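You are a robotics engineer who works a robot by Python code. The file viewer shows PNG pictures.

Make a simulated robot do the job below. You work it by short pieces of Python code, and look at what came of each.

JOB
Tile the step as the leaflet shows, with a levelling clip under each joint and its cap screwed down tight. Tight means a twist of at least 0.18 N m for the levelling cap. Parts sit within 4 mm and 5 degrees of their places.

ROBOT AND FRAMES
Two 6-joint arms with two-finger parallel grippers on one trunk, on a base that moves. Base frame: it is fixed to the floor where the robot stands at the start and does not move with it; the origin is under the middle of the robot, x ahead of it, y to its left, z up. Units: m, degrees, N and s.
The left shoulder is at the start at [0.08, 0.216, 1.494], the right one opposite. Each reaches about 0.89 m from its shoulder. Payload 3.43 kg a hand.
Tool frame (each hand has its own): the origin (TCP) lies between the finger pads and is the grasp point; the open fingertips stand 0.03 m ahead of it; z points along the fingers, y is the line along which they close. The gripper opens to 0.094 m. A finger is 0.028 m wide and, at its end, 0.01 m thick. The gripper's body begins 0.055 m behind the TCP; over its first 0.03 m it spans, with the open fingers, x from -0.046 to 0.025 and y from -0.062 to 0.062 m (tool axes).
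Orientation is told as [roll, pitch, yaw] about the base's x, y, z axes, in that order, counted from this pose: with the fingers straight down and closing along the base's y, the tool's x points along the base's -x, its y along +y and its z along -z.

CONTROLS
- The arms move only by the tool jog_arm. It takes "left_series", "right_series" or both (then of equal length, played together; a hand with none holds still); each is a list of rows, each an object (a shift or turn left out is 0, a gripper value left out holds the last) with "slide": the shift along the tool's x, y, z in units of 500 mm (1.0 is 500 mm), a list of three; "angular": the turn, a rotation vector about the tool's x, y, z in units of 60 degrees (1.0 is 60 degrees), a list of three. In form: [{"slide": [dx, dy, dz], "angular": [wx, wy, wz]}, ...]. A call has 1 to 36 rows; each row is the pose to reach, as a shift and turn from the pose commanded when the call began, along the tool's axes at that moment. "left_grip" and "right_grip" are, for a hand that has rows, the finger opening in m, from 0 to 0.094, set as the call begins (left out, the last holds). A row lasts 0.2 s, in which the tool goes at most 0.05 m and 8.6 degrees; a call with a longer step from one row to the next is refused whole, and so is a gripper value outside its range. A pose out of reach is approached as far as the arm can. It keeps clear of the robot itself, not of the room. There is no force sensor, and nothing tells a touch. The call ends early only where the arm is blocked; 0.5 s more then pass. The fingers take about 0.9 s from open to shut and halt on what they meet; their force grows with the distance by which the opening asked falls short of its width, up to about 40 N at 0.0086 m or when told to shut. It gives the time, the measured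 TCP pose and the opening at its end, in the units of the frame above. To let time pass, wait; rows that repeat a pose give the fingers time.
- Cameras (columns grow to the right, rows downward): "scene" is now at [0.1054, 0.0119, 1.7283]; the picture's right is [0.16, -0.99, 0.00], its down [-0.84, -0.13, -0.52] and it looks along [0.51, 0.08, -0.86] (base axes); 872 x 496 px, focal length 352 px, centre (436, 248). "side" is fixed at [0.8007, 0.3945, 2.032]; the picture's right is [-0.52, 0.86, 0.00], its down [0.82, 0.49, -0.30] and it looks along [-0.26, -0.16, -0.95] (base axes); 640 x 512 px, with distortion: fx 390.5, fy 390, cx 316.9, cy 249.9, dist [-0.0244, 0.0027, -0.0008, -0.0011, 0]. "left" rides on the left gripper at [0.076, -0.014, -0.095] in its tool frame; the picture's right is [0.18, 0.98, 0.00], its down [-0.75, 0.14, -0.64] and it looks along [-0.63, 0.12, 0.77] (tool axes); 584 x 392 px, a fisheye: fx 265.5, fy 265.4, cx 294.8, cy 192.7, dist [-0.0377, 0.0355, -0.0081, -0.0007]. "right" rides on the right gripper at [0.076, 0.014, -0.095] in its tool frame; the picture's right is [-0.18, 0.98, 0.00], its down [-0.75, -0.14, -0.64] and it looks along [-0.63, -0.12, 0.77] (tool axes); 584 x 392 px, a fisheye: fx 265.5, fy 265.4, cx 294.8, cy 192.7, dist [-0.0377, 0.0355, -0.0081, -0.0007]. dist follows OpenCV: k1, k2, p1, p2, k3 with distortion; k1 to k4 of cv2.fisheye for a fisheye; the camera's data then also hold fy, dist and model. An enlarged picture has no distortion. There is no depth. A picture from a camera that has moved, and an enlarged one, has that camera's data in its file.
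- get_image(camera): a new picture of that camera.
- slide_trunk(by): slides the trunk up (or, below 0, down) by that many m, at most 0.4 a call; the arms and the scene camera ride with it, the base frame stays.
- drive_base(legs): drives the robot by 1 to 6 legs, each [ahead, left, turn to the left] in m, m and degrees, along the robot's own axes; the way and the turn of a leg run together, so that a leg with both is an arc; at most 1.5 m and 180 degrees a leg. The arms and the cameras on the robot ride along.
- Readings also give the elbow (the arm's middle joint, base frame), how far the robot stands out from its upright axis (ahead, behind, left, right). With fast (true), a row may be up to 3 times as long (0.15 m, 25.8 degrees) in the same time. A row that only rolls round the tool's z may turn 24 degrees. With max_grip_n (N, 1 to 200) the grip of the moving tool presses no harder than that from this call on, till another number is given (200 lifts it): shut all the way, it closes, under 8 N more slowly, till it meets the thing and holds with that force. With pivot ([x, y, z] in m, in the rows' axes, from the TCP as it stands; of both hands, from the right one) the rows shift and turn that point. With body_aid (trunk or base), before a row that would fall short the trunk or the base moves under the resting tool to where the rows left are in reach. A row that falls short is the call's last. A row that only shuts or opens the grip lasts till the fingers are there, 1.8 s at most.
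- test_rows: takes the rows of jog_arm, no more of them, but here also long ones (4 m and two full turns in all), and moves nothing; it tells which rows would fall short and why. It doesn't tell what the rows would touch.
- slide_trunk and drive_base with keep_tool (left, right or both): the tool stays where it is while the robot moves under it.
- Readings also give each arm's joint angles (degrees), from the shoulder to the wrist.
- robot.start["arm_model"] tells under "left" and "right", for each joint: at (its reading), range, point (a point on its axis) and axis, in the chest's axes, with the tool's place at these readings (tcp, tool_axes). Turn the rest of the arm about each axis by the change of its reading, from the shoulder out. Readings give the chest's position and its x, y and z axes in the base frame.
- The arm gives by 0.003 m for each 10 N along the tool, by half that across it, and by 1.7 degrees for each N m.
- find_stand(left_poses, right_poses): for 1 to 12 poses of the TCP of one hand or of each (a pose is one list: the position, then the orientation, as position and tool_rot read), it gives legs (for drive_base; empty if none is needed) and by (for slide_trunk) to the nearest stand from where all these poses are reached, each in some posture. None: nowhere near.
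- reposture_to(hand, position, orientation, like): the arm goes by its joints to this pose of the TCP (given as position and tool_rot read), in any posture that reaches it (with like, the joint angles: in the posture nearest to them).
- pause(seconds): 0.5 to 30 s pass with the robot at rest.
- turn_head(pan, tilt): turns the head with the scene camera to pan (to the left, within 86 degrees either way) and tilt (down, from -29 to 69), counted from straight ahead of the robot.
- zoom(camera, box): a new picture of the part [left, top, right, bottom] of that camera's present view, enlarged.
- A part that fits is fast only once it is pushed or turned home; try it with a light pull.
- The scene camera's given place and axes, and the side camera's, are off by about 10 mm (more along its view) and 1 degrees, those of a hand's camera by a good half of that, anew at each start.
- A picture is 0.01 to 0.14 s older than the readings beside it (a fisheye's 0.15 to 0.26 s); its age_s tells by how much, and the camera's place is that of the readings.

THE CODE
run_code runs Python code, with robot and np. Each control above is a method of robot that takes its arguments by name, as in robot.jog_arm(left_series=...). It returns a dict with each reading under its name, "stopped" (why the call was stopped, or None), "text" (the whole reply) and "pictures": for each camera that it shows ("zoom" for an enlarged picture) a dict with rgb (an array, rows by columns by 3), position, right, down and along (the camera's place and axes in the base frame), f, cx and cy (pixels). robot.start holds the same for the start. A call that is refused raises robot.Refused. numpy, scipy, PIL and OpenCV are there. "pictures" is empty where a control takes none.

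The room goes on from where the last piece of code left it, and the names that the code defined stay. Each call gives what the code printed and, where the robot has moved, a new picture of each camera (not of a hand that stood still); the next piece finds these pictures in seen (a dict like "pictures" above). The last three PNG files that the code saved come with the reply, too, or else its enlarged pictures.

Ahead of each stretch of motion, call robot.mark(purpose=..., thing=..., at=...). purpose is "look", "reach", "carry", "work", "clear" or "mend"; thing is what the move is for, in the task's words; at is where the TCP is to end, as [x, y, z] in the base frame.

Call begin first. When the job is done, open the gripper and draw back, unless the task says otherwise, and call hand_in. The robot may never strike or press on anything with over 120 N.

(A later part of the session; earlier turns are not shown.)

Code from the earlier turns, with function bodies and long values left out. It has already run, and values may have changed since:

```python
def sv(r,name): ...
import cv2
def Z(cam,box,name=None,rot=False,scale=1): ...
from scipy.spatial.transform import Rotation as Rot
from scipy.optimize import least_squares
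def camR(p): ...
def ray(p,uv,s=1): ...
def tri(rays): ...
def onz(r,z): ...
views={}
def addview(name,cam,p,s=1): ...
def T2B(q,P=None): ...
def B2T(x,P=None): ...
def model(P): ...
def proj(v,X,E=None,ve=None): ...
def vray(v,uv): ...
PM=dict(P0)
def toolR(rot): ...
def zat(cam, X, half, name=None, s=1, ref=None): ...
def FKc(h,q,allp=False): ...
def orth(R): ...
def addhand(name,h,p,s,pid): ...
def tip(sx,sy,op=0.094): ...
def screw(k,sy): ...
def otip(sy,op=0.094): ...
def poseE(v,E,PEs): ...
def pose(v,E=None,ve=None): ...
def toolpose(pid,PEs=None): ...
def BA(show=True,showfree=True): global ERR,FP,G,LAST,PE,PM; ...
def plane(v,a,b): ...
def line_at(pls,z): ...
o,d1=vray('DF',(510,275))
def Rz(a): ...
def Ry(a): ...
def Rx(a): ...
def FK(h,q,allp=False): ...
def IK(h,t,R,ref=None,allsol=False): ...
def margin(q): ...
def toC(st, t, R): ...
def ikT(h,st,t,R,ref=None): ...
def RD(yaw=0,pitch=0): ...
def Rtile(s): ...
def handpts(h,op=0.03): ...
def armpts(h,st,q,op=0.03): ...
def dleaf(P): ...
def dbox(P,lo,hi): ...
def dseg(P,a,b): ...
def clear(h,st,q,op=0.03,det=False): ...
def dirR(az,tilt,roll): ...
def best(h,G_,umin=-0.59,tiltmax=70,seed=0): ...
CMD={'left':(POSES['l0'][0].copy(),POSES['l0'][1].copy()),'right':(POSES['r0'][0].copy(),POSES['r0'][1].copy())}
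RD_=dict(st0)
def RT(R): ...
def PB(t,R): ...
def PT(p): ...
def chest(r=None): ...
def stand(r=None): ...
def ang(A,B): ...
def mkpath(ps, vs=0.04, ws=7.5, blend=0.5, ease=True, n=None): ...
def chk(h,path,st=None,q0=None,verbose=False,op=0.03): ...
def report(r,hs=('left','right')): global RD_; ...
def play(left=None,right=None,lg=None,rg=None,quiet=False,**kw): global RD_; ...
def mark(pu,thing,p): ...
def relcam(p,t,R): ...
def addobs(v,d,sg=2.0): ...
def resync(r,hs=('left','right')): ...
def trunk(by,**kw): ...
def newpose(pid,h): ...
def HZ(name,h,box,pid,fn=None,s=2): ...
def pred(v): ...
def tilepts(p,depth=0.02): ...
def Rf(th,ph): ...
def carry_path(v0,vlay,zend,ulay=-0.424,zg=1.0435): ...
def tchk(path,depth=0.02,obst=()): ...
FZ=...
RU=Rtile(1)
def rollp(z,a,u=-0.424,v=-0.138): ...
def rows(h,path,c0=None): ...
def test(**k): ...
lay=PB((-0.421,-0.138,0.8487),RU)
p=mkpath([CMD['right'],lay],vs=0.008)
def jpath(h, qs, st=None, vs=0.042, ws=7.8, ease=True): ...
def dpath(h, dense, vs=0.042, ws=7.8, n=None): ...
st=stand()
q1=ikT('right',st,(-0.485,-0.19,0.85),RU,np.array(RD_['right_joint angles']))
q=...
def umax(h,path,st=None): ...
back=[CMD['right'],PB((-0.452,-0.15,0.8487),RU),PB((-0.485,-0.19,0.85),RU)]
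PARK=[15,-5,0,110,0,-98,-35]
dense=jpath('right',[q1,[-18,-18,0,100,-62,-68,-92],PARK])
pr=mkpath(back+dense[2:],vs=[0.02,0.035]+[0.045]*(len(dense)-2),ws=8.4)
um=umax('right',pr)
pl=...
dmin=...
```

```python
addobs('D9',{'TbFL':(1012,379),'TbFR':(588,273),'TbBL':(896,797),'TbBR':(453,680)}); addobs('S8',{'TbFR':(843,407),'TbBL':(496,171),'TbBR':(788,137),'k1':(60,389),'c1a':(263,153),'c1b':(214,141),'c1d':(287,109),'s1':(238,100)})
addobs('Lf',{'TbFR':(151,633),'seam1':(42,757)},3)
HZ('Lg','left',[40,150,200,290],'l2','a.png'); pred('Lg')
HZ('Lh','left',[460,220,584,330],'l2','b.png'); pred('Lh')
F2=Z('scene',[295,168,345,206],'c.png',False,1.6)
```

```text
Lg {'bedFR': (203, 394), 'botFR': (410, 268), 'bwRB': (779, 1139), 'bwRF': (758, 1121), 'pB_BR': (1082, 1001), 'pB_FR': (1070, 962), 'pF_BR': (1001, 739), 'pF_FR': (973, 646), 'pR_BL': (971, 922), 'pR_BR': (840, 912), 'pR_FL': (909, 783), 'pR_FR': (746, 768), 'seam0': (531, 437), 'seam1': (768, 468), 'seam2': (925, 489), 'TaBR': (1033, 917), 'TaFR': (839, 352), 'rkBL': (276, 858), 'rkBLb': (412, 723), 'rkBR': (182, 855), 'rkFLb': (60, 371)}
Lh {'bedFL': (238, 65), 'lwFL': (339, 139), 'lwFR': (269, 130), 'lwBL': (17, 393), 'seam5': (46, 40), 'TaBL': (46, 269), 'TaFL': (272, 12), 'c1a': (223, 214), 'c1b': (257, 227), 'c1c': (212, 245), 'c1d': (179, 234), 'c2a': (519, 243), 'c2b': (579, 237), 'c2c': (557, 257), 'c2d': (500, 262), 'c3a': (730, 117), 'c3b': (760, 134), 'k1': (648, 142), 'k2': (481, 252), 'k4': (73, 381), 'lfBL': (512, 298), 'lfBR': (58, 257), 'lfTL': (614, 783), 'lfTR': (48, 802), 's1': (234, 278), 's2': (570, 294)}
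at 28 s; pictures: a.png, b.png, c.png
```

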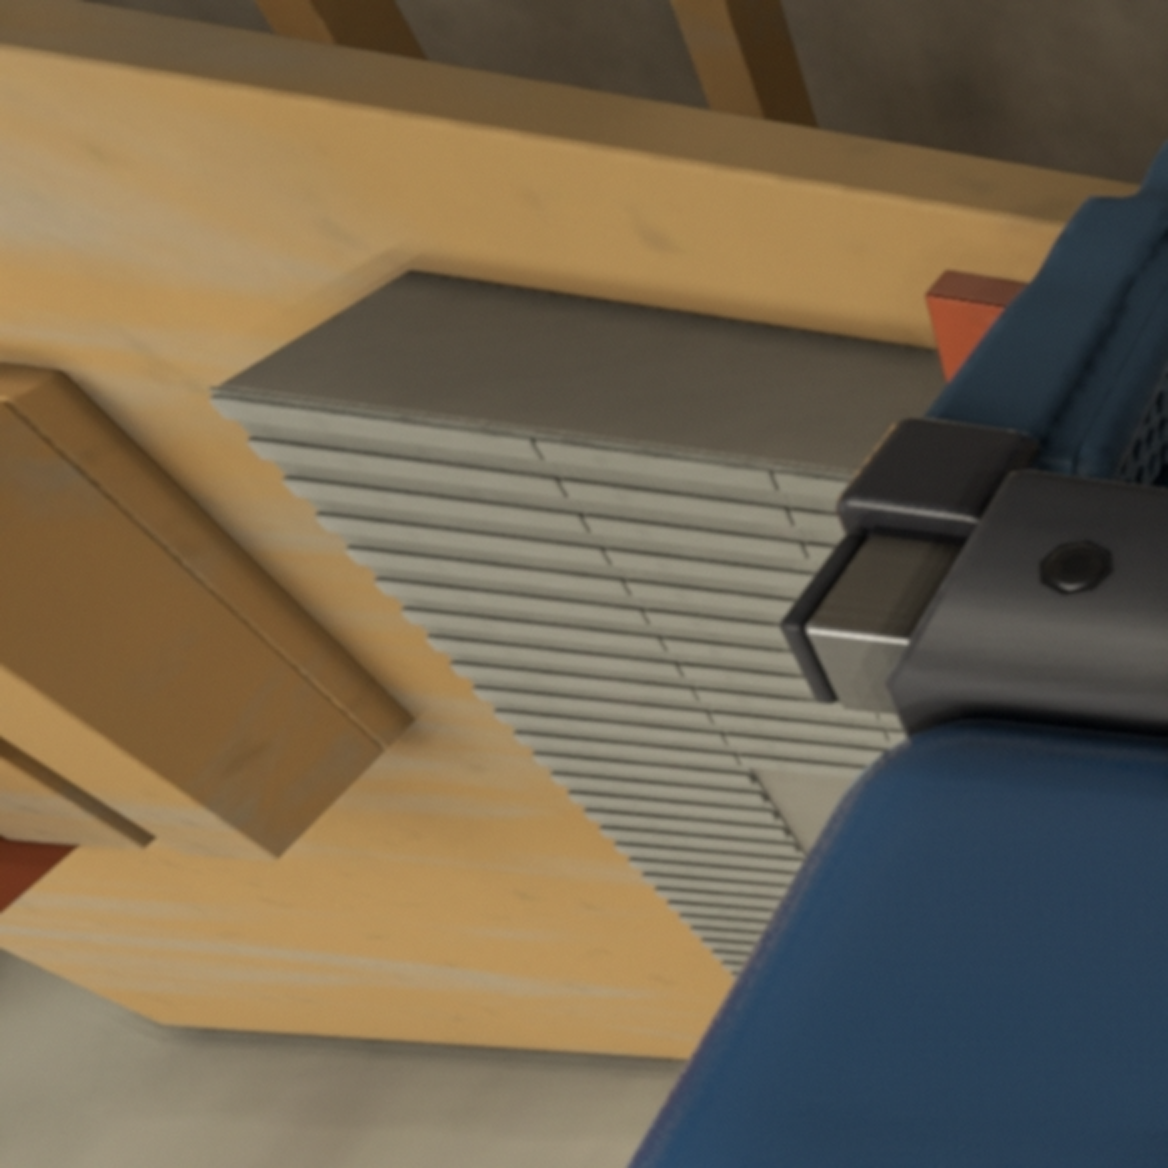

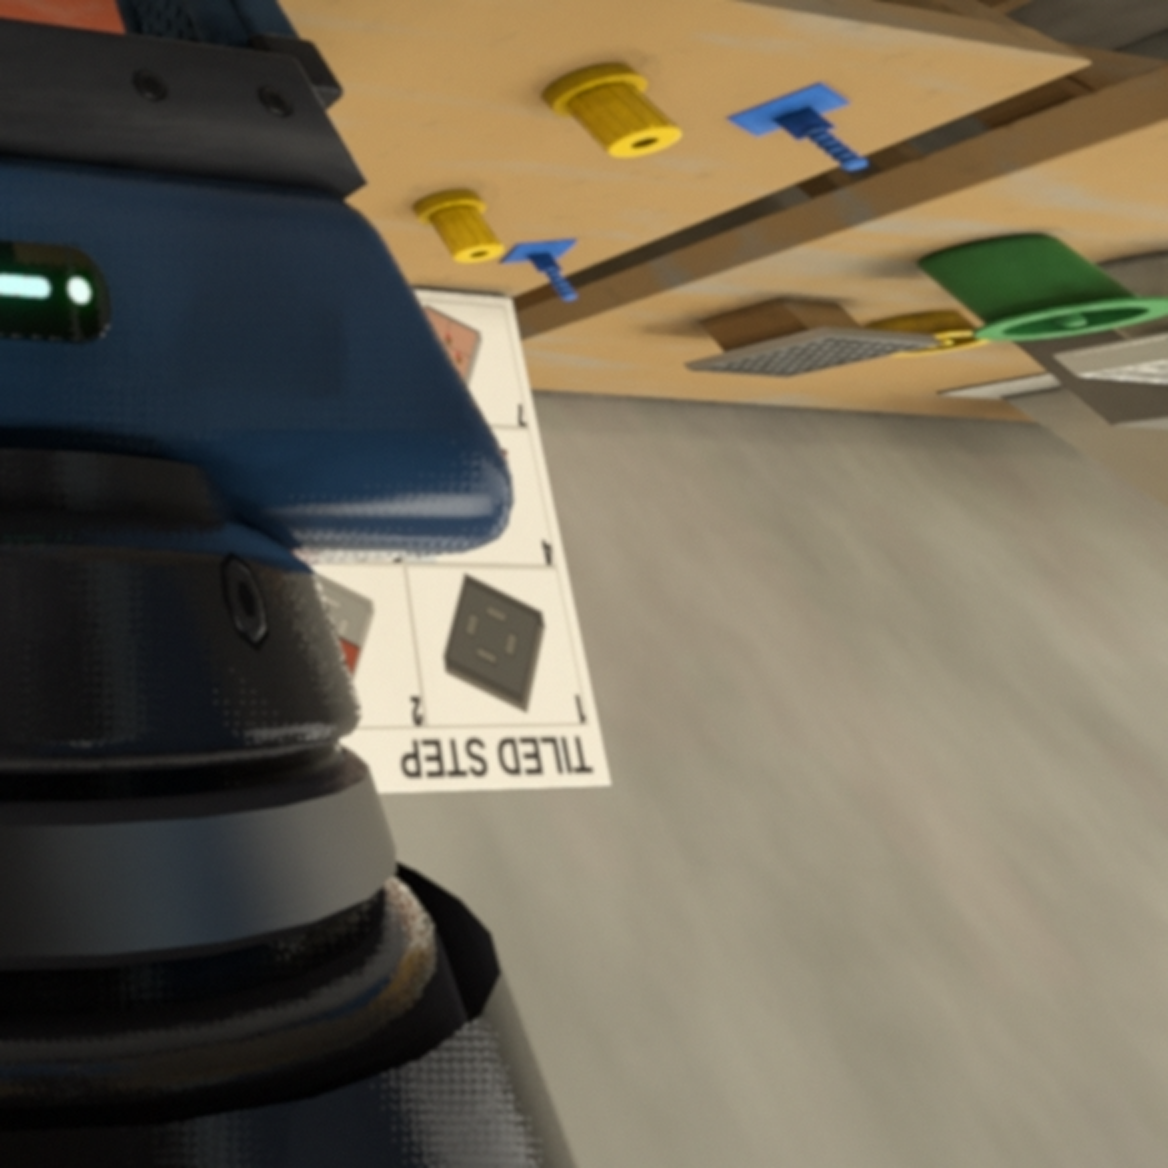

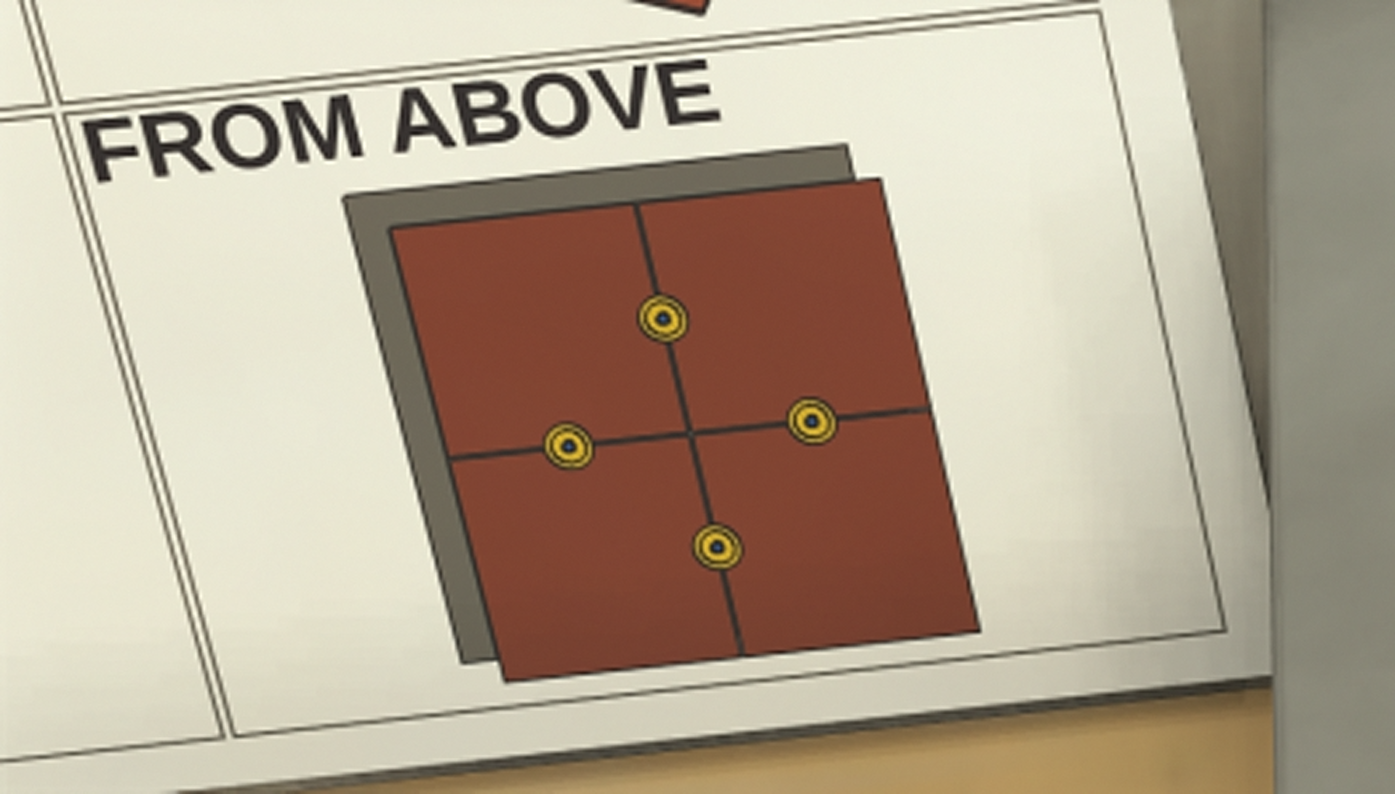

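```python
addobs('Lg',{'bedFR':(211,395),'botFR':(410,271),'seam0':(533,439),'seam1':(771,470),'pR_FR':(750,769),'rkBL':(278,856),'rkBLb':(415,718),'TbFR':(926,294),'TbFRb':(946,271)},3)
addobs('Lh',{'k1':(646,143),'k2':(478,254),'s2':(569,298),'s3':(856,166),'c3a':(728,118),'c3b':(757,135),'lfBL':(511,298),'lfTL':(609,785)})
BA(showfree=False)
for k in('TbFL','TbFR','TbBL','TbBR','s1','s2','s3','k1','k2'): print(k,B2T(FP[k]))
print(PT(toolpose('l2')))
q=B2T(FP['TbFR']); o,d=vray('Lg',(946,271)); o=B2T(o); d=Rz(-PM['yaw'])@d; print('tile bottom',o+d*(q[1]-o[1])/d[1],o+d*(q[0]-o[0])/d[0])
src=np.float32([[391,229],[881,179],[980,631],[506,682]]); dst=np.float32([[0,0],[403,0],[403,403],[0,403]])
Hm=cv2.getPerspectiveTransform(src,dst)
print(cv2.perspectiveTransform(np.float32([[[343,197],[847,144],[462,663],[662,318],[568,446],[812,421],[717,547],[691,433]]]),Hm).round(1))
```

```text
rms 0.6018420982004706 bad [(('Rg', 'seam4'), 3.0)]
ox=0.7919(0.9) oy=0.3368(0.8) yaw=16.7477(76.1) zb=0.8444(0.8) zt=0.8000(0.9) zw=0.8731(0.9) W=0.0283(0.5) Lu=0.3823(0.8) Lv=0.3826(0.7) v1=-0.0798(0.4) v2=-0.1230(0.5) v3=-0.1533(0.5) v4=-0.2526(0.6) v5=-0.2827(0.6) v6=-0.3262(0.6) u1=-0.0810(0.8) u2=-0.1228(0.8) u3=-0.1542(0.6) u4=-0.2534(0.7) u5=-0.2841(0.7) u6=-0.3271(0.8)
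fw=0.0137 fz=0.0296 fy=0.0010 sa=0.0218 sb=0.0397 sx=0.0241 sz=-0.0644 oy=0.0084 oz=0.0295
scene [0.48   1.7988 3.9111] [0.1589 0.4073 0.1321]
side [ -1.1917 -11.7819  -5.3367] [-0.4225 -0.0101 -0.8061]
left [ -3.1256   4.1118 -14.2853] [-0.5213  0.0553 -0.6634]
right [ 3.2233 -0.7271 -3.6537] [ 0.2694 -0.3159  0.2535]
l0 [ 0.3 -0.2  0.3] [ 0.04 -0.02 -0.01]
l1 [0.2 0.9 0.6] [ 0.08 -0.13 -0.01]
l2 [-0.6 -0.2  0. ] [-0.04 -0.03  0.04]
r0 [-0.2 -0.9  0.3] [-0.06  0.09 -0.02]
r1 [ 0.   0.9 -1.1] [0.36 0.04 0.04]
r2 [-0.1  0.3 -0.1] [-0.02 -0.06 -0.06]
r4 [0.2 0.1 0.1] [ 0.01  0.01 -0.05]
r5 [ 0.  -0.6 -0.3] [-0.02  0.01  0.03]
s0 [-0.   0.1 -0.1] [-0.01  0.01 -0.  ]
s1 [ 0.  -0.1  0. ] [ 0.   -0.01 -0.  ]
Traceback (most recent call last):
  File "code34", line 5, in <module>
    for k in('TbFL','TbFR','TbBL','TbBR','s1','s2','s3','k1','k2'): print(k,B2T(FP[k]))
                                                                                ~~^^^
KeyError: 'TbFL'
at 28 s; pictures: none, as the robot has not moved
```

```python
for k in('TbFR','TbBL','TbBR','s1','s2','s3','k1','k2'): print(k,B2T(FP[k]))
def onT(v,a,z): return B2T(onz(vray(v,a),z))
print(onT('D9',(1012,379),0.852))
print(PT(toolpose('l2')))
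q=B2T(FP['TbFR']); o,d=vray('Lg',(946,271)); o=B2T(o); d=Rz(-PM['yaw'])@d; print('tile bottom',o+d*(q[1]-o[1])/d[1],o+d*(q[0]-o[0])/d[0])
src=np.float32([[391,229],[881,179],[980,631],[506,682]]); dst=np.float32([[0,0],[403,0],[403,403],[0,403]])
Hm=cv2.getPerspectiveTransform(src,dst)
print(cv2.perspectiveTransform(np.float32([[[343,197],[847,144],[462,663],[662,318],[568,446],[812,421],[717,547],[691,433]]]),Hm).round(1))
```

```text
TbFR [-0.4408 -0.2375  0.8526]
TbBL [-0.243  -0.0384  0.8547]
TbBR [-0.2426 -0.2367  0.8545]
s1 [-0.1415  0.1419  0.8338]
s2 [-0.1594  0.4054  0.8331]
s3 [-0.3563  0.3709  0.834 ]
k1 [-0.3546  0.2404  0.8349]
k2 [-0.2184  0.2717  0.835 ]
[-0.4417 -0.0396  0.852 ]
(array([-0.4653, -0.138 ,  0.8764]), array([[-1.    ,  0.0001,  0.0073],
       [ 0.0001,  1.    ,  0.0009],
       [-0.0073,  0.0009, -1.    ]]))
tile bottom [-0.4408 -0.2375  0.8456] [-0.4408 -0.2375  0.8456]
[[[-31.7 -30.9]
  [381.8 -32.4]
  [-32.2 381.8]
  [200.1  99. ]
  [ 98.9 200.9]
  [302.8 201.4]
  [200.8 303.1]
  [201.6 200.8]]]
at 28 s; pictures: none, as the robot has not moved
```

```python
ZP=0.8785
p=mkpath([CMD['left'],PB((-0.452,-0.138,ZP),RD()),PB((-0.255,-0.1065,ZP),RD())],vs=[0.007,0.016])
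chk('left',p,op=0.094)
mark('work','tile',PB((-0.2152,-0.1015,ZP),RD()))
if test(left=p):
    r=play(left=p)
    HZ('Li','left',[130,40,460,280],'l3','a.png')
    FZ('D10','side',[225,255,345,375],'b.png'); FZ('S9','scene',[340,135,480,260],'c.png',pid='s1')
```

```text
left rows 16 margin 4.5 max dq 3 {'leaf': 0.191, 'wall': 0.436, 'kerb': 0.043, 'strut': 0.302} end q [  -6.   24.    0.   78.    0. -102.   23.]
every row is in reach
left cmdT [-0.255  -0.1065  0.8785] read-cmd [ 1.  -0.7  0.2] rot [ 0.    0.1  -0.15] fk-cmd [ 1.8  0.6 -0.6] [ 0.    0.01 -0.14] open 0.094 q [-6.2, 24.5, 0.0, 77.1, 0.0, -101.6, 22.8]
t 31.7 stand [ -0.8542  -0.0936 -16.742    1.3693]
at 32 s; pictures: scene, left, side, a.png, b.png, c.png
```

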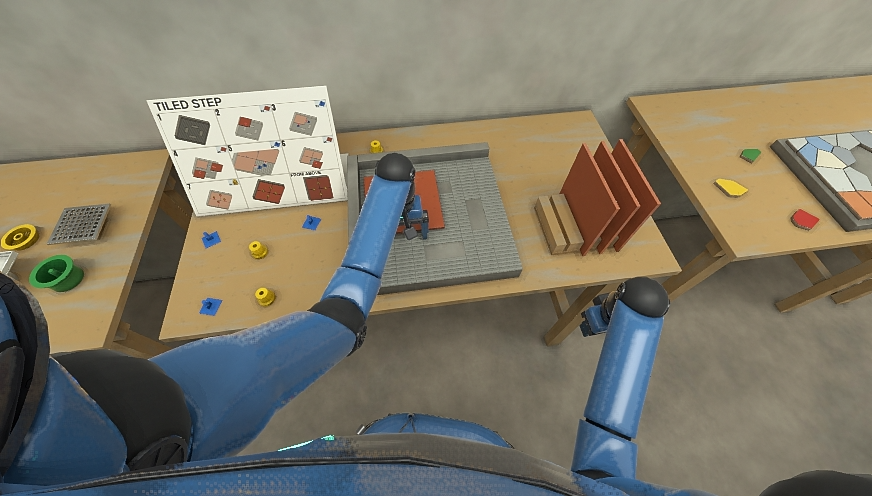

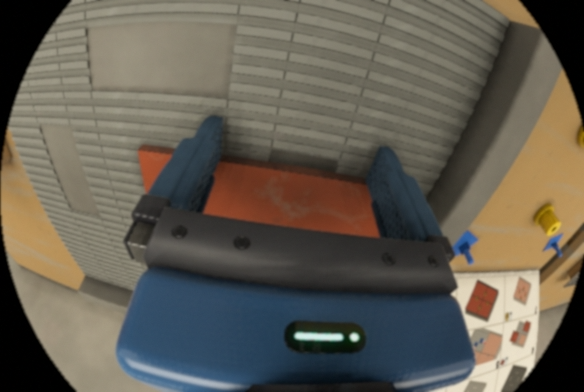

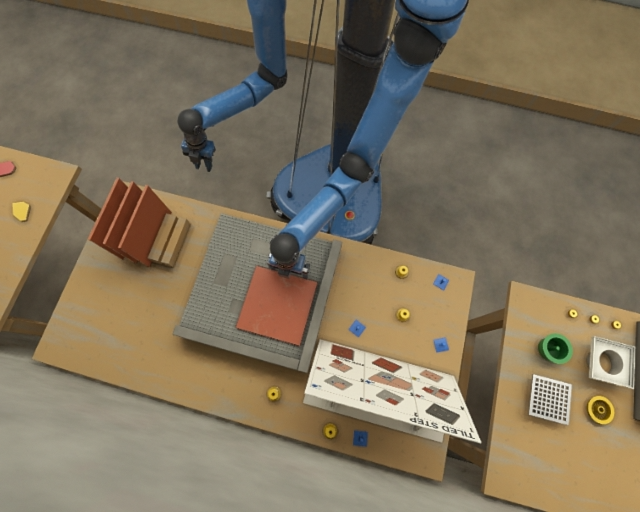

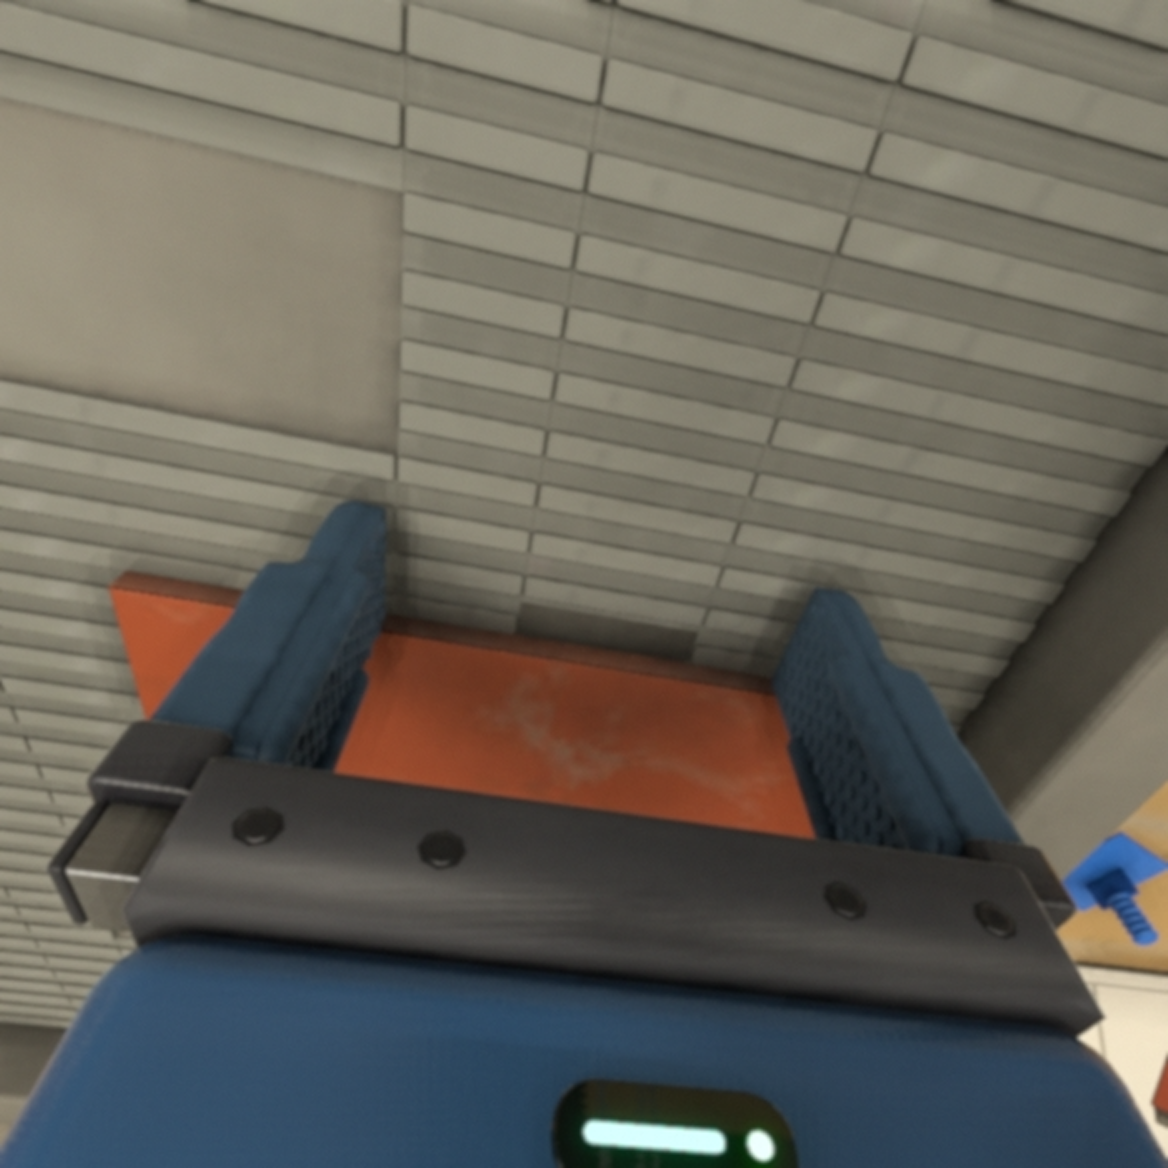

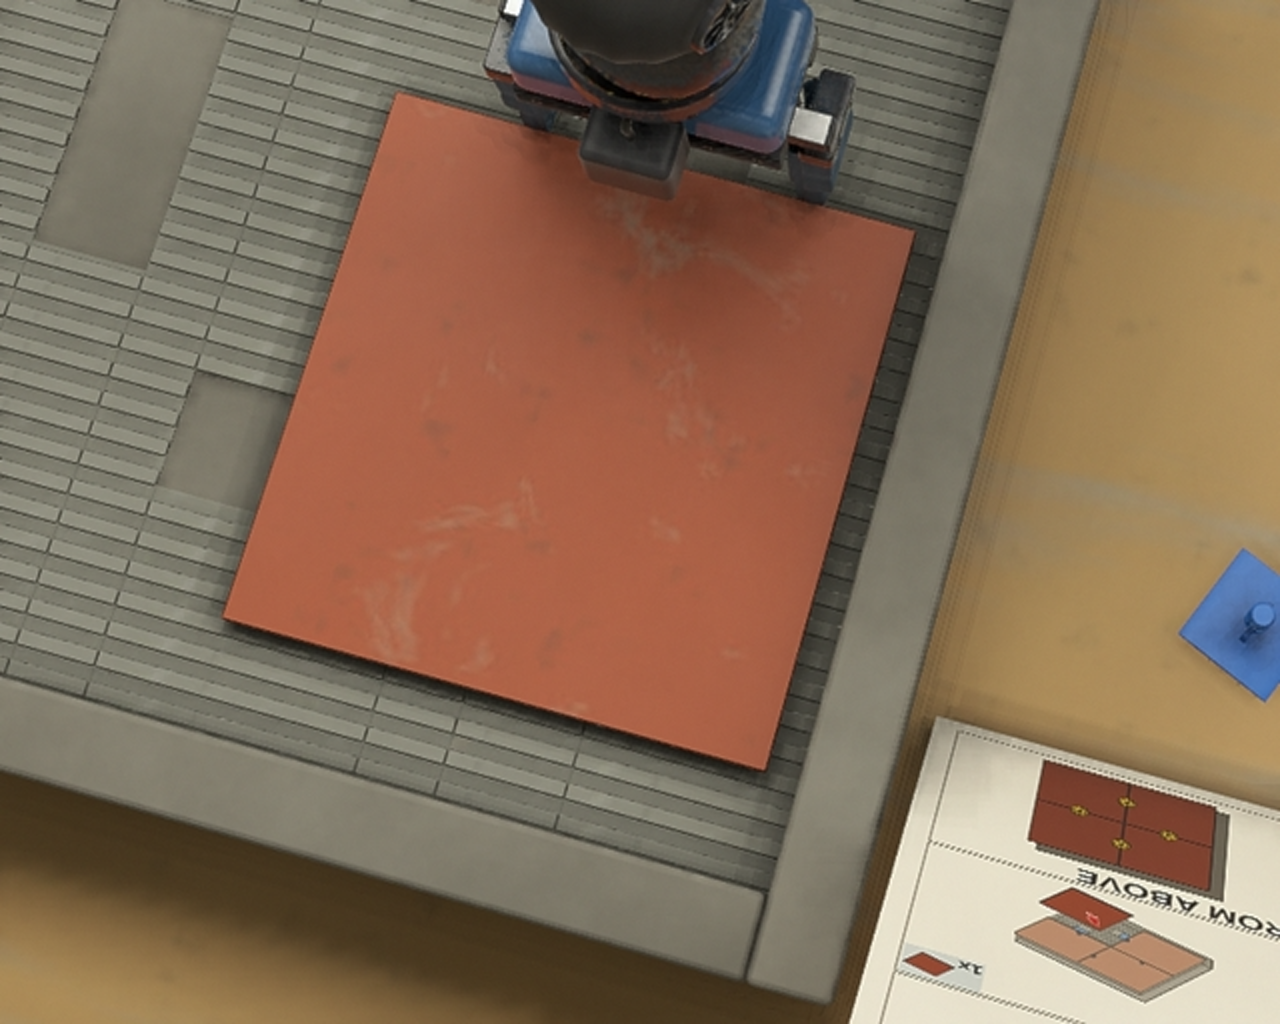

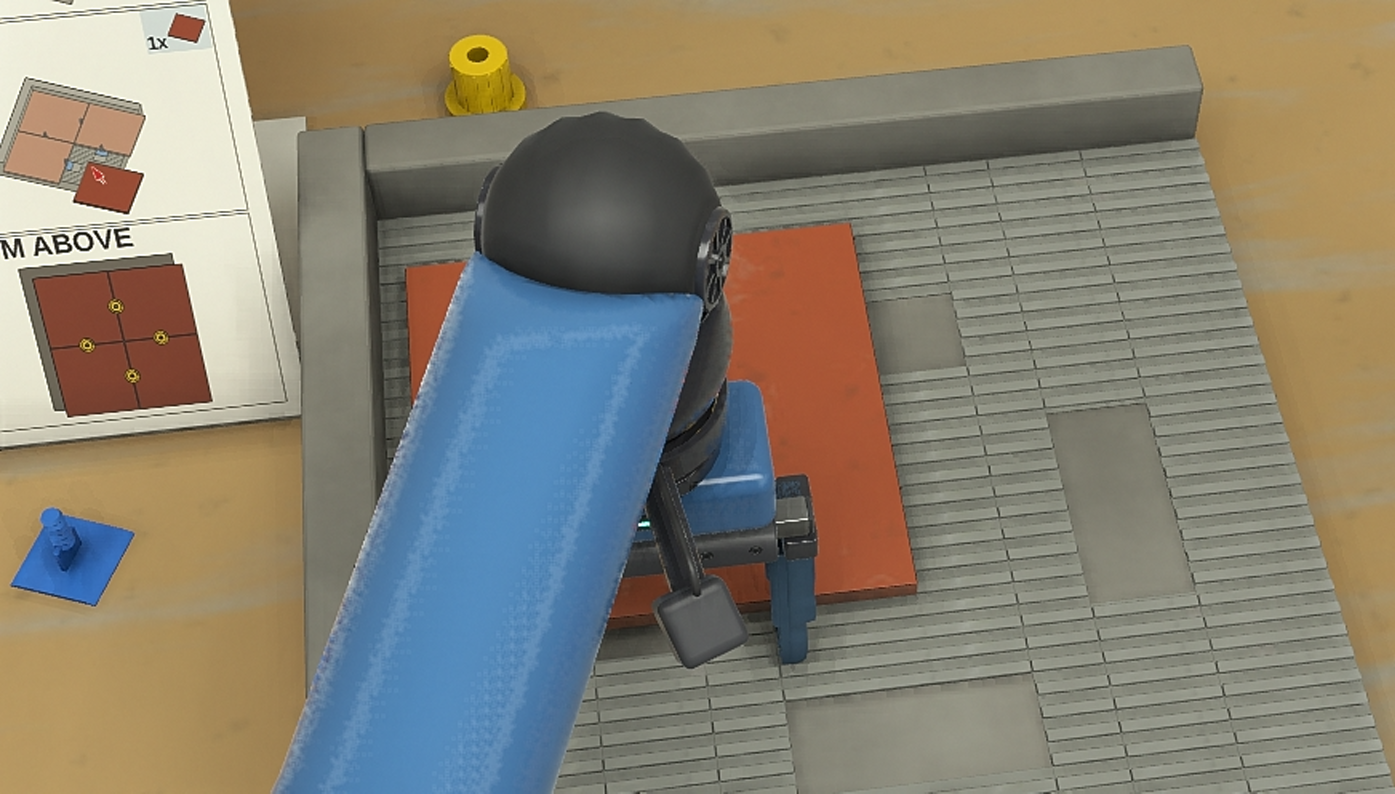

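```python
ZT=0.8528
for k,a in {'FR':(397,93),'FL':(914,231),'BL':(765,768),'BR':(224,617)}.items(): print(k,onT('D10',a,ZT))
for k,a in {'FR':(917,583),'BL':(406,267),'BR':(851,222)}.items(): print(k,onT('S9',a,ZT))
print('hand',onT('Li',(110,588),ZT),onT('Li',(390,632),ZT),onT('Li',(770,691),ZT))
print('kerb',onT('D10',(766,891),PM['zw']),onT('D10',(1010,0),PM['zw']),onT('D10',(0,677),PM['zw']))
print('seams in hand cam',[onT('Li',a,PM['zb']) for a in((404,20),(604,80),(909,60),(398,450),(693,632),(521,603))])
```

```text
FR [-0.2399 -0.2129  0.8528]
FL [-0.2398 -0.0144  0.8528]
BL [-0.0416 -0.0145  0.8528]
BR [-0.0415 -0.2132  0.8528]
FR [-0.2398 -0.2129  0.8528]
BL [-0.0393 -0.0139  0.8528]
BR [-0.0396 -0.2139  0.8528]
hand [-0.2389 -0.2145  0.8528] [-0.2392 -0.1532  0.8528] [-0.2398 -0.0603  0.8528]
kerb [-0.0017 -0.002   0.8731] [-0.3284 -0.002   0.8731] [-0.0008 -0.2767  0.8731]
seams in hand cam [array([-0.3422, -0.1542,  0.8444]), array([-0.3414, -0.124 ,  0.8444]), array([-0.3523, -0.0795,  0.8444]), array([-0.2787, -0.1539,  0.8444]), array([-0.2477, -0.0815,  0.8444]), array([-0.2476, -0.1242,  0.8444])]
at 32 s; pictures: none, as the robot has not moved
```

```python
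def tilefit(name='Dt',box=(225,255,345,375),guess=(-0.1015,-0.1015),fn=None,cam='side',pid=None,z=None,edges='FBLR'):
    z=z or ZT
    if box is not None: FZ(name,cam,list(box),fn,pid=pid)
    v=views[name]; im=v['p']['rgb'].astype(np.float32); s=v['s']
    red=(im[...,0]-im[...,1])/(im.sum(2)+30); lum=im[...,0]
    from scipy.ndimage import map_coordinates
    res={}
    for e,(ax,sg) in {'F':(0,-1),'B':(0,1),'L':(1,1),'R':(1,-1)}.items():
        if e not in edges: continue
        P=[]
        for a in np.linspace(-0.092,0.092,24):
            d=np.arange(-0.009,0.009,0.0001); q=np.zeros((len(d),3)); q[:,2]=z; q[:,ax]=guess[ax]+sg*(0.1+d); q[:,1-ax]=guess[1-ax]+a
            uv=(proj(v,np.array([T2B(x) for x in q]))+0.5)/s-0.5
            c=[uv[:,1],uv[:,0]]; rr=map_coordinates(red,c,order=1); ll=map_coordinates(lum*(red>0.06),c,order=1)
            if rr[:15].mean()<0.1: continue
            l0=ll[:15].mean(); bad=np.where(ll<0.72*l0)[0]
            if len(bad): P.append((q[bad[0],1-ax],q[bad[0],ax]))
        if len(P)>=5:
            P=np.array(P); f=least_squares(lambda x:(x[0]+x[1]*(P[:,0]-guess[1-ax])-P[:,1])/0.0002,[np.median(P[:,1]),0],loss='cauchy').x
            res[e]=(round(float(f[0]),4),round(float(np.degrees(f[1])*(-1 if ax==0 else 1)),2),len(P))
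    print(name,res,'centre',[round((res[a][0]+res[b][0])/2,4) if a in res and b in res else None for a,b in('FB','LR')]); return res
tilefit('D10',None,(-0.1405,-0.1137))
p=mkpath([CMD['left'],PB((-0.231,-0.0955,ZP),RD())],vs=0.006)
r=play(left=p)
tilefit('Dt',guess=(-0.1165,-0.105),fn='b.png')
```

```text
D10 {'F': (-0.2402, -0.11, 24), 'B': (-0.0411, -0.1, 24), 'L': (-0.0145, -0.09, 24), 'R': (-0.2137, -0.17, 24)} centre [-0.1406, -0.1141]
left cmdT [-0.231  -0.0955  0.8785] read-cmd [ 0.   0.2 -1.1] rot [ 0.    0.1  -0.35] fk-cmd [-0.4  0.1  0.4] [-0.04  0.11 -0.36] open 0.094 q [-4.0, 27.6, 0.0, 72.0, 0.1, -99.7, 20.4]
t 33.3 stand [ -0.8558  -0.0947 -16.7477   1.3708]
Dt {'F': (-0.2172, -0.26, 19), 'B': (-0.018, -0.27, 24), 'L': (-0.0074, -0.22, 24), 'R': (-0.2065, -0.34, 24)} centre [-0.1176, -0.1069]
at 33 s; pictures: scene, left, side, b.png
```

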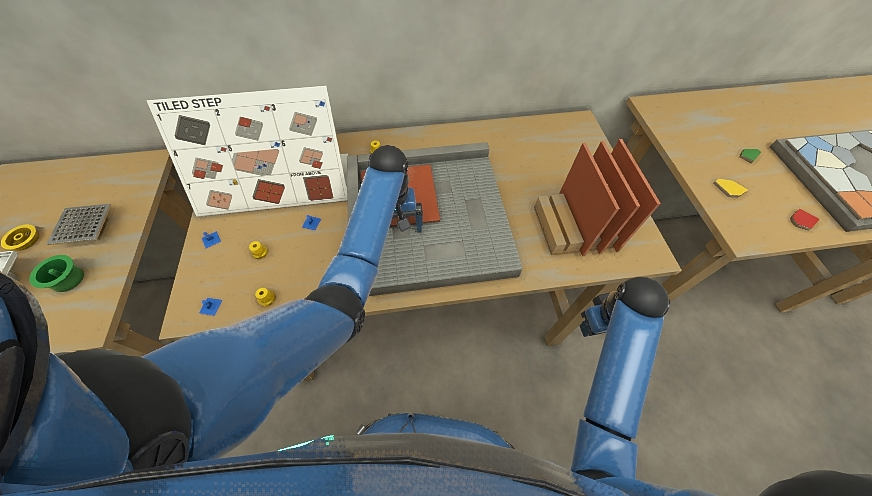

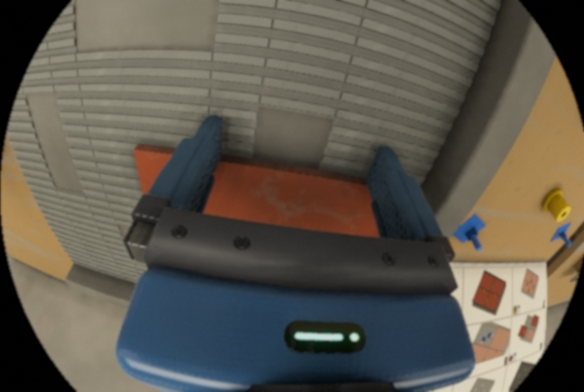

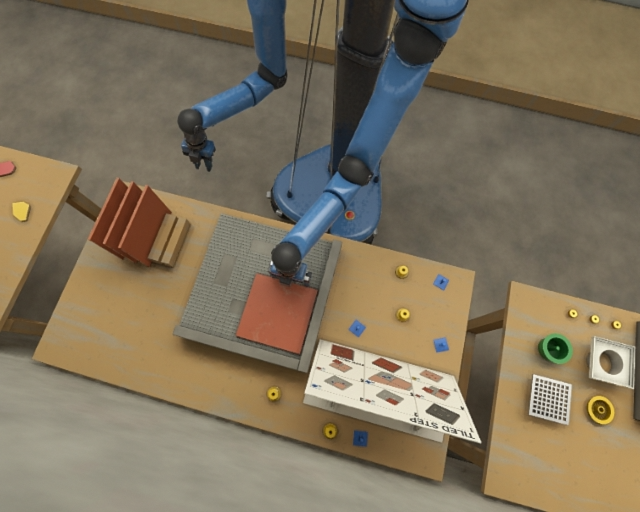

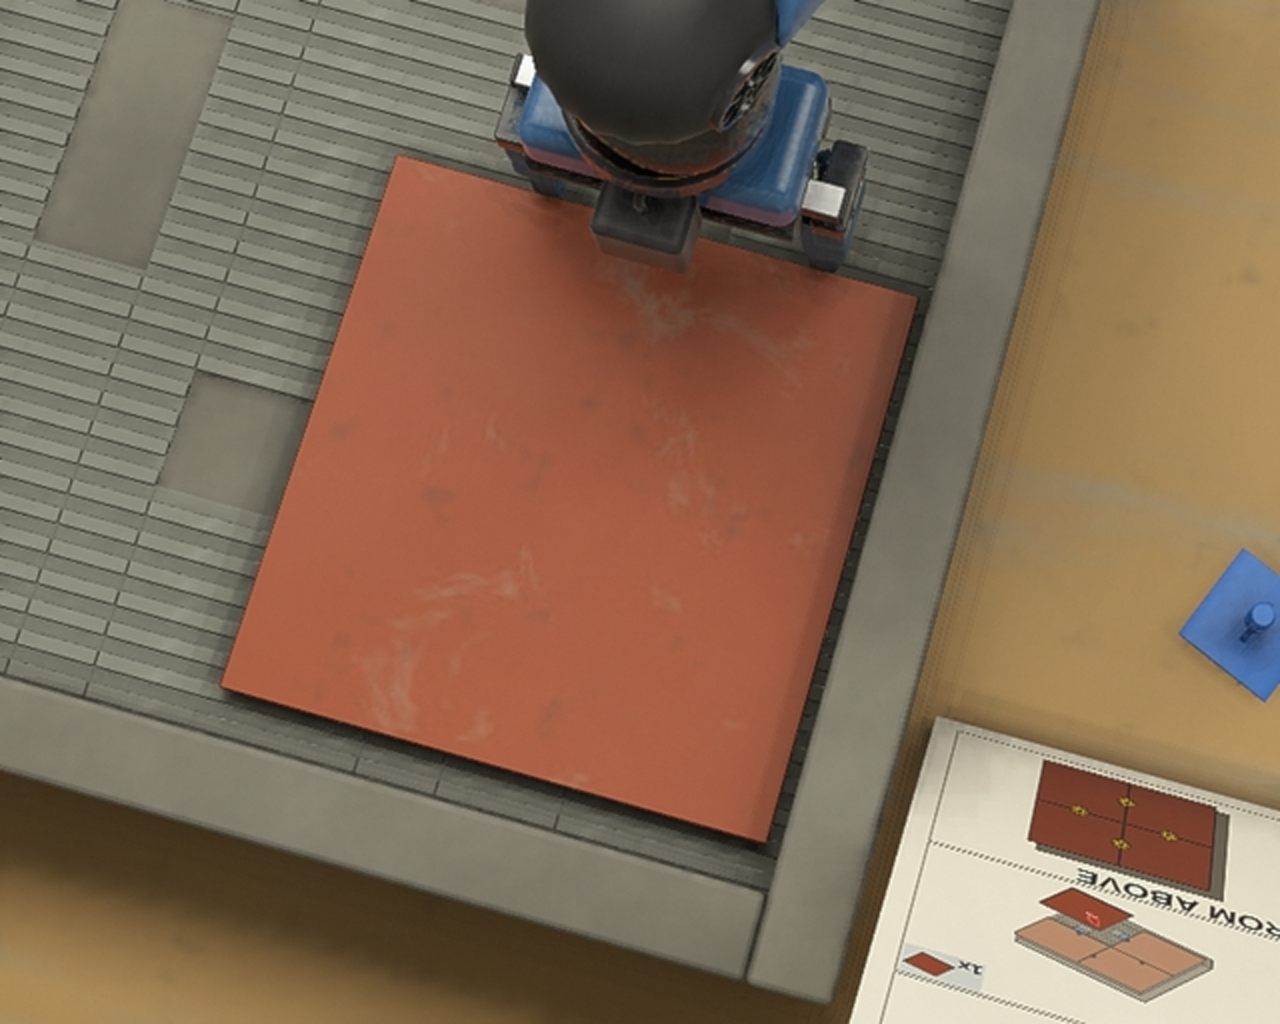

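```python
p=mkpath([CMD['left'],PB((-0.2148,-0.0875,ZP),RD(0.3))],vs=0.005)
r=play(left=p)
tilefit('Dt',guess=(-0.1015,-0.1015),fn='b.png')
FZ('S9','scene',[340,135,480,260],'c.png',pid='s1'); tilefit('S9',None,edges='BR')
```

```text
left cmdT [-0.2148 -0.0875  0.8785] read-cmd [-1.   1.  -0.2] rot [ 0.    0.1  -0.65] fk-cmd [-0.3  0.8  0.4] [-0.05  0.11 -0.56] open 0.094 q [-2.5, 29.9, 0.0, 68.2, 0.1, -98.2, 19.0]
t 35.1 stand [ -0.8558  -0.0946 -16.7477   1.3708]
Dt {'F': (-0.2013, -0.37, 20), 'B': (-0.0023, -0.27, 24), 'L': (-0.0036, 0.27, 24), 'R': (-0.2017, -0.35, 24)} centre [-0.1018, -0.1026]
S9 {'B': (-0.0005, -0.51, 9), 'R': (-0.2008, -0.35, 24)} centre [None, None]
at 35 s; pictures: scene, left, side, b.png, c.png
```

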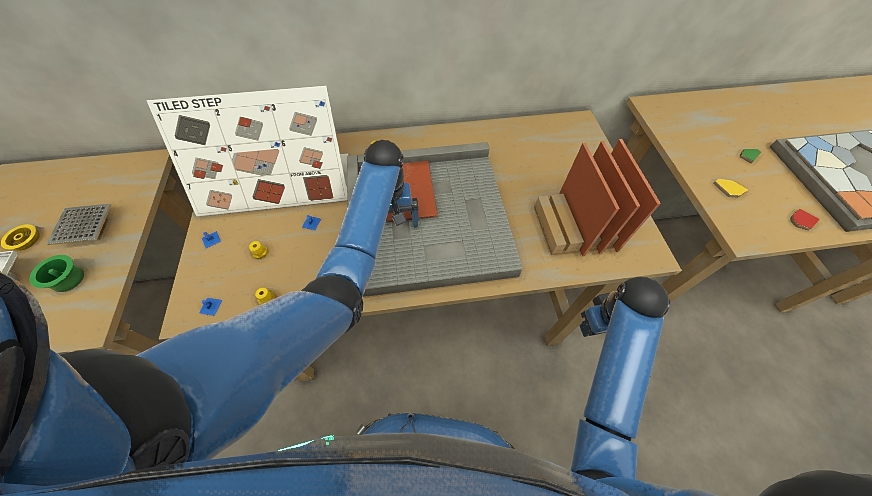

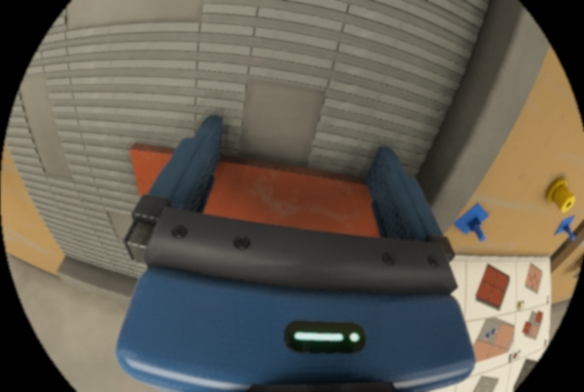

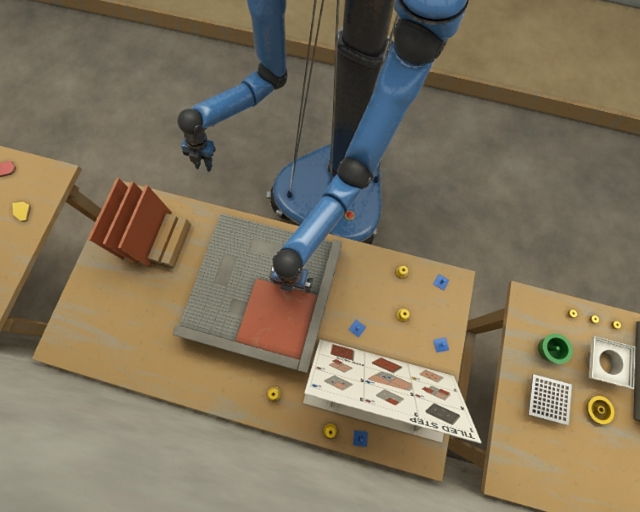

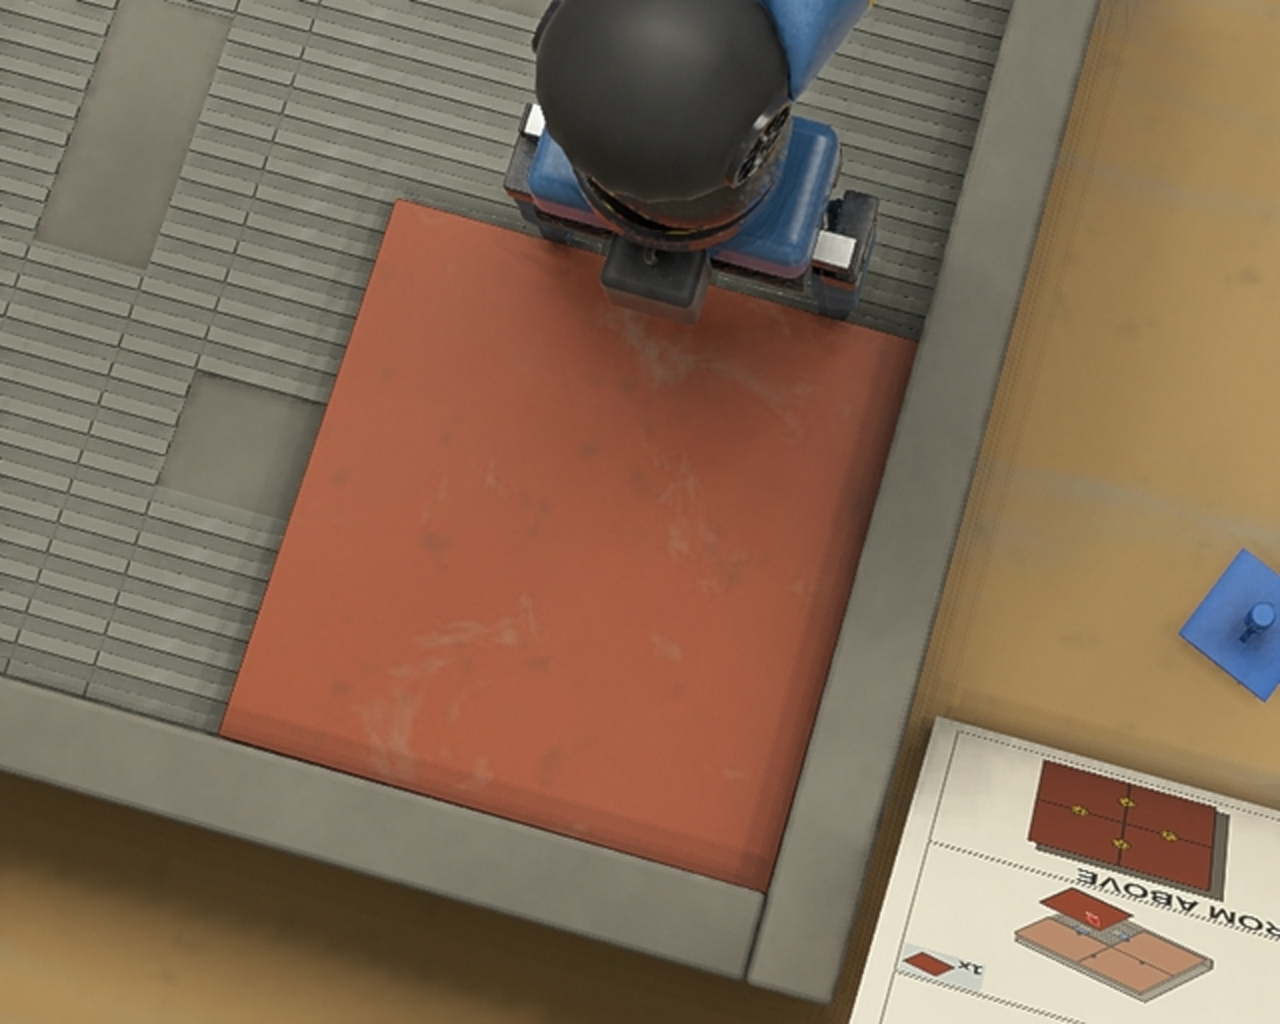

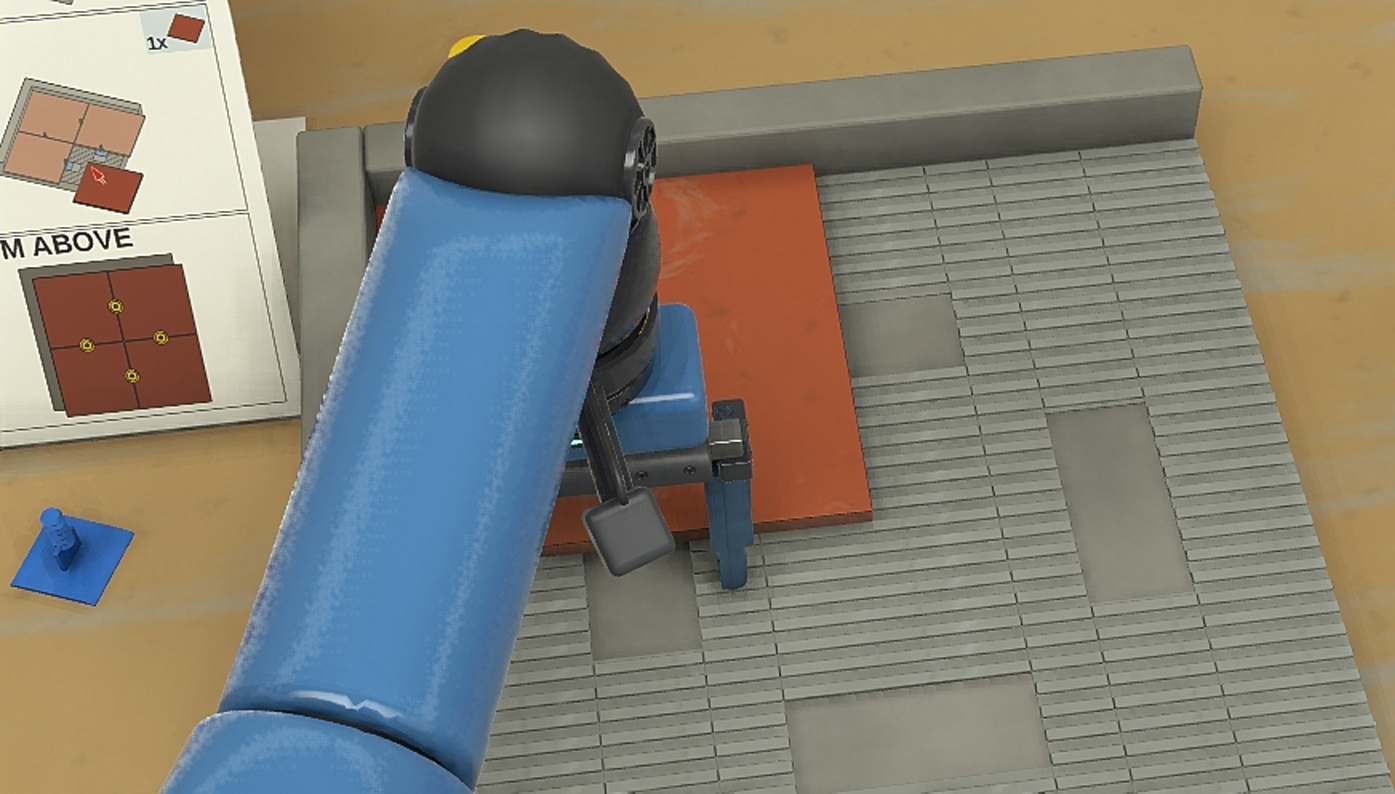

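```python
def gp(G_,az,tilt,roll=0,back=0.0,up=0.0):
    R=dirR(az,tilt,roll); return PB(np.array(G_)+[0,0,up]-R[:,2]*(0.03+back),R)
cc=np.mean([B2T(FP['c2'+k]) for k in 'abcd'],0); e=(B2T(FP['c2b'])-B2T(FP['c2a']))+(B2T(FP['c2c'])-B2T(FP['c2d'])); f=(B2T(FP['c2d'])-B2T(FP['c2a']))+(B2T(FP['c2c'])-B2T(FP['c2b']))
print(cc,np.degrees(np.arctan2(e[1],e[0])),np.degrees(np.arctan2(f[1],f[0])))
G2=np.array([cc[0],cc[1],0.8215]); AZ=26.2; TI=16
pre=gp(G2,AZ,TI,back=0.04)
p=mkpath([CMD['left'],PB((-0.228,-0.08,0.925),RD(1,1)),PB((-0.23,0.05,0.935),RD(8,6)),PB((-0.2,0.33,0.915),RD(23,14)),pre],vs=[0.025,0.045,0.045,0.03])
chk('left',p); chk('left',[gp(G2,AZ,TI)],q0=ikT('left',stand(),*PT(pre)))
mark('reach','levelling clip',gp(G2,AZ,TI))
if test(left=p+[gp(G2,AZ,TI)]):
    r=play(left=p,lg=0.032)
    HZ('Lj','left',[205,50,395,240],'l4','a.png'); pred('Lj')
tilefit('Dt',guess=(-0.1015,-0.1015))
```

```text
[-0.1593  0.4064  0.8018] 115.90642554935009 26.262959680856582
left rows 16 margin 6.9 max dq 7 {'leaf': 0.09, 'wall': 0.375, 'kerb': 0.029, 'strut': 0.198} end q [ 47.  37.   0.  57.   1. -77.  -4.]
left rows 1 margin 19.7 max dq 15 {'leaf': 0.064, 'wall': 0.365, 'kerb': 0.269, 'strut': 0.281} end q [ 47.  41.   0.  42.   1. -67.  -4.]
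every row is in reach
left cmdT [-0.1766  0.3979  0.8888] read-cmd [-1.   0.7 -1.7] rot [-0.04  0.09 -0.25] fk-cmd [ 0.  -0.1 -0.2] [-0.04  0.05 -0.26] open 0.0319 q [46.9, 36.9, 0.0, 56.6, 1.2, -77.6, -4.3]
t 38.8 stand [ -0.8553  -0.0949 -16.7477   1.3704]
Lj {'c2a': (451, 283), 'c2b': (744, 343), 'c2c': (671, 559), 'c2d': (420, 513), 'lfBL': (524, 849), 's2': (554, 581)}
Dt {'F': (-0.2012, -0.29, 24), 'B': (-0.0022, -0.22, 24), 'L': (-0.003, -0.18, 24), 'R': (-0.2017, -0.34, 24)} centre [-0.1017, -0.1023]
at 39 s; pictures: scene, left, side, a.png
```

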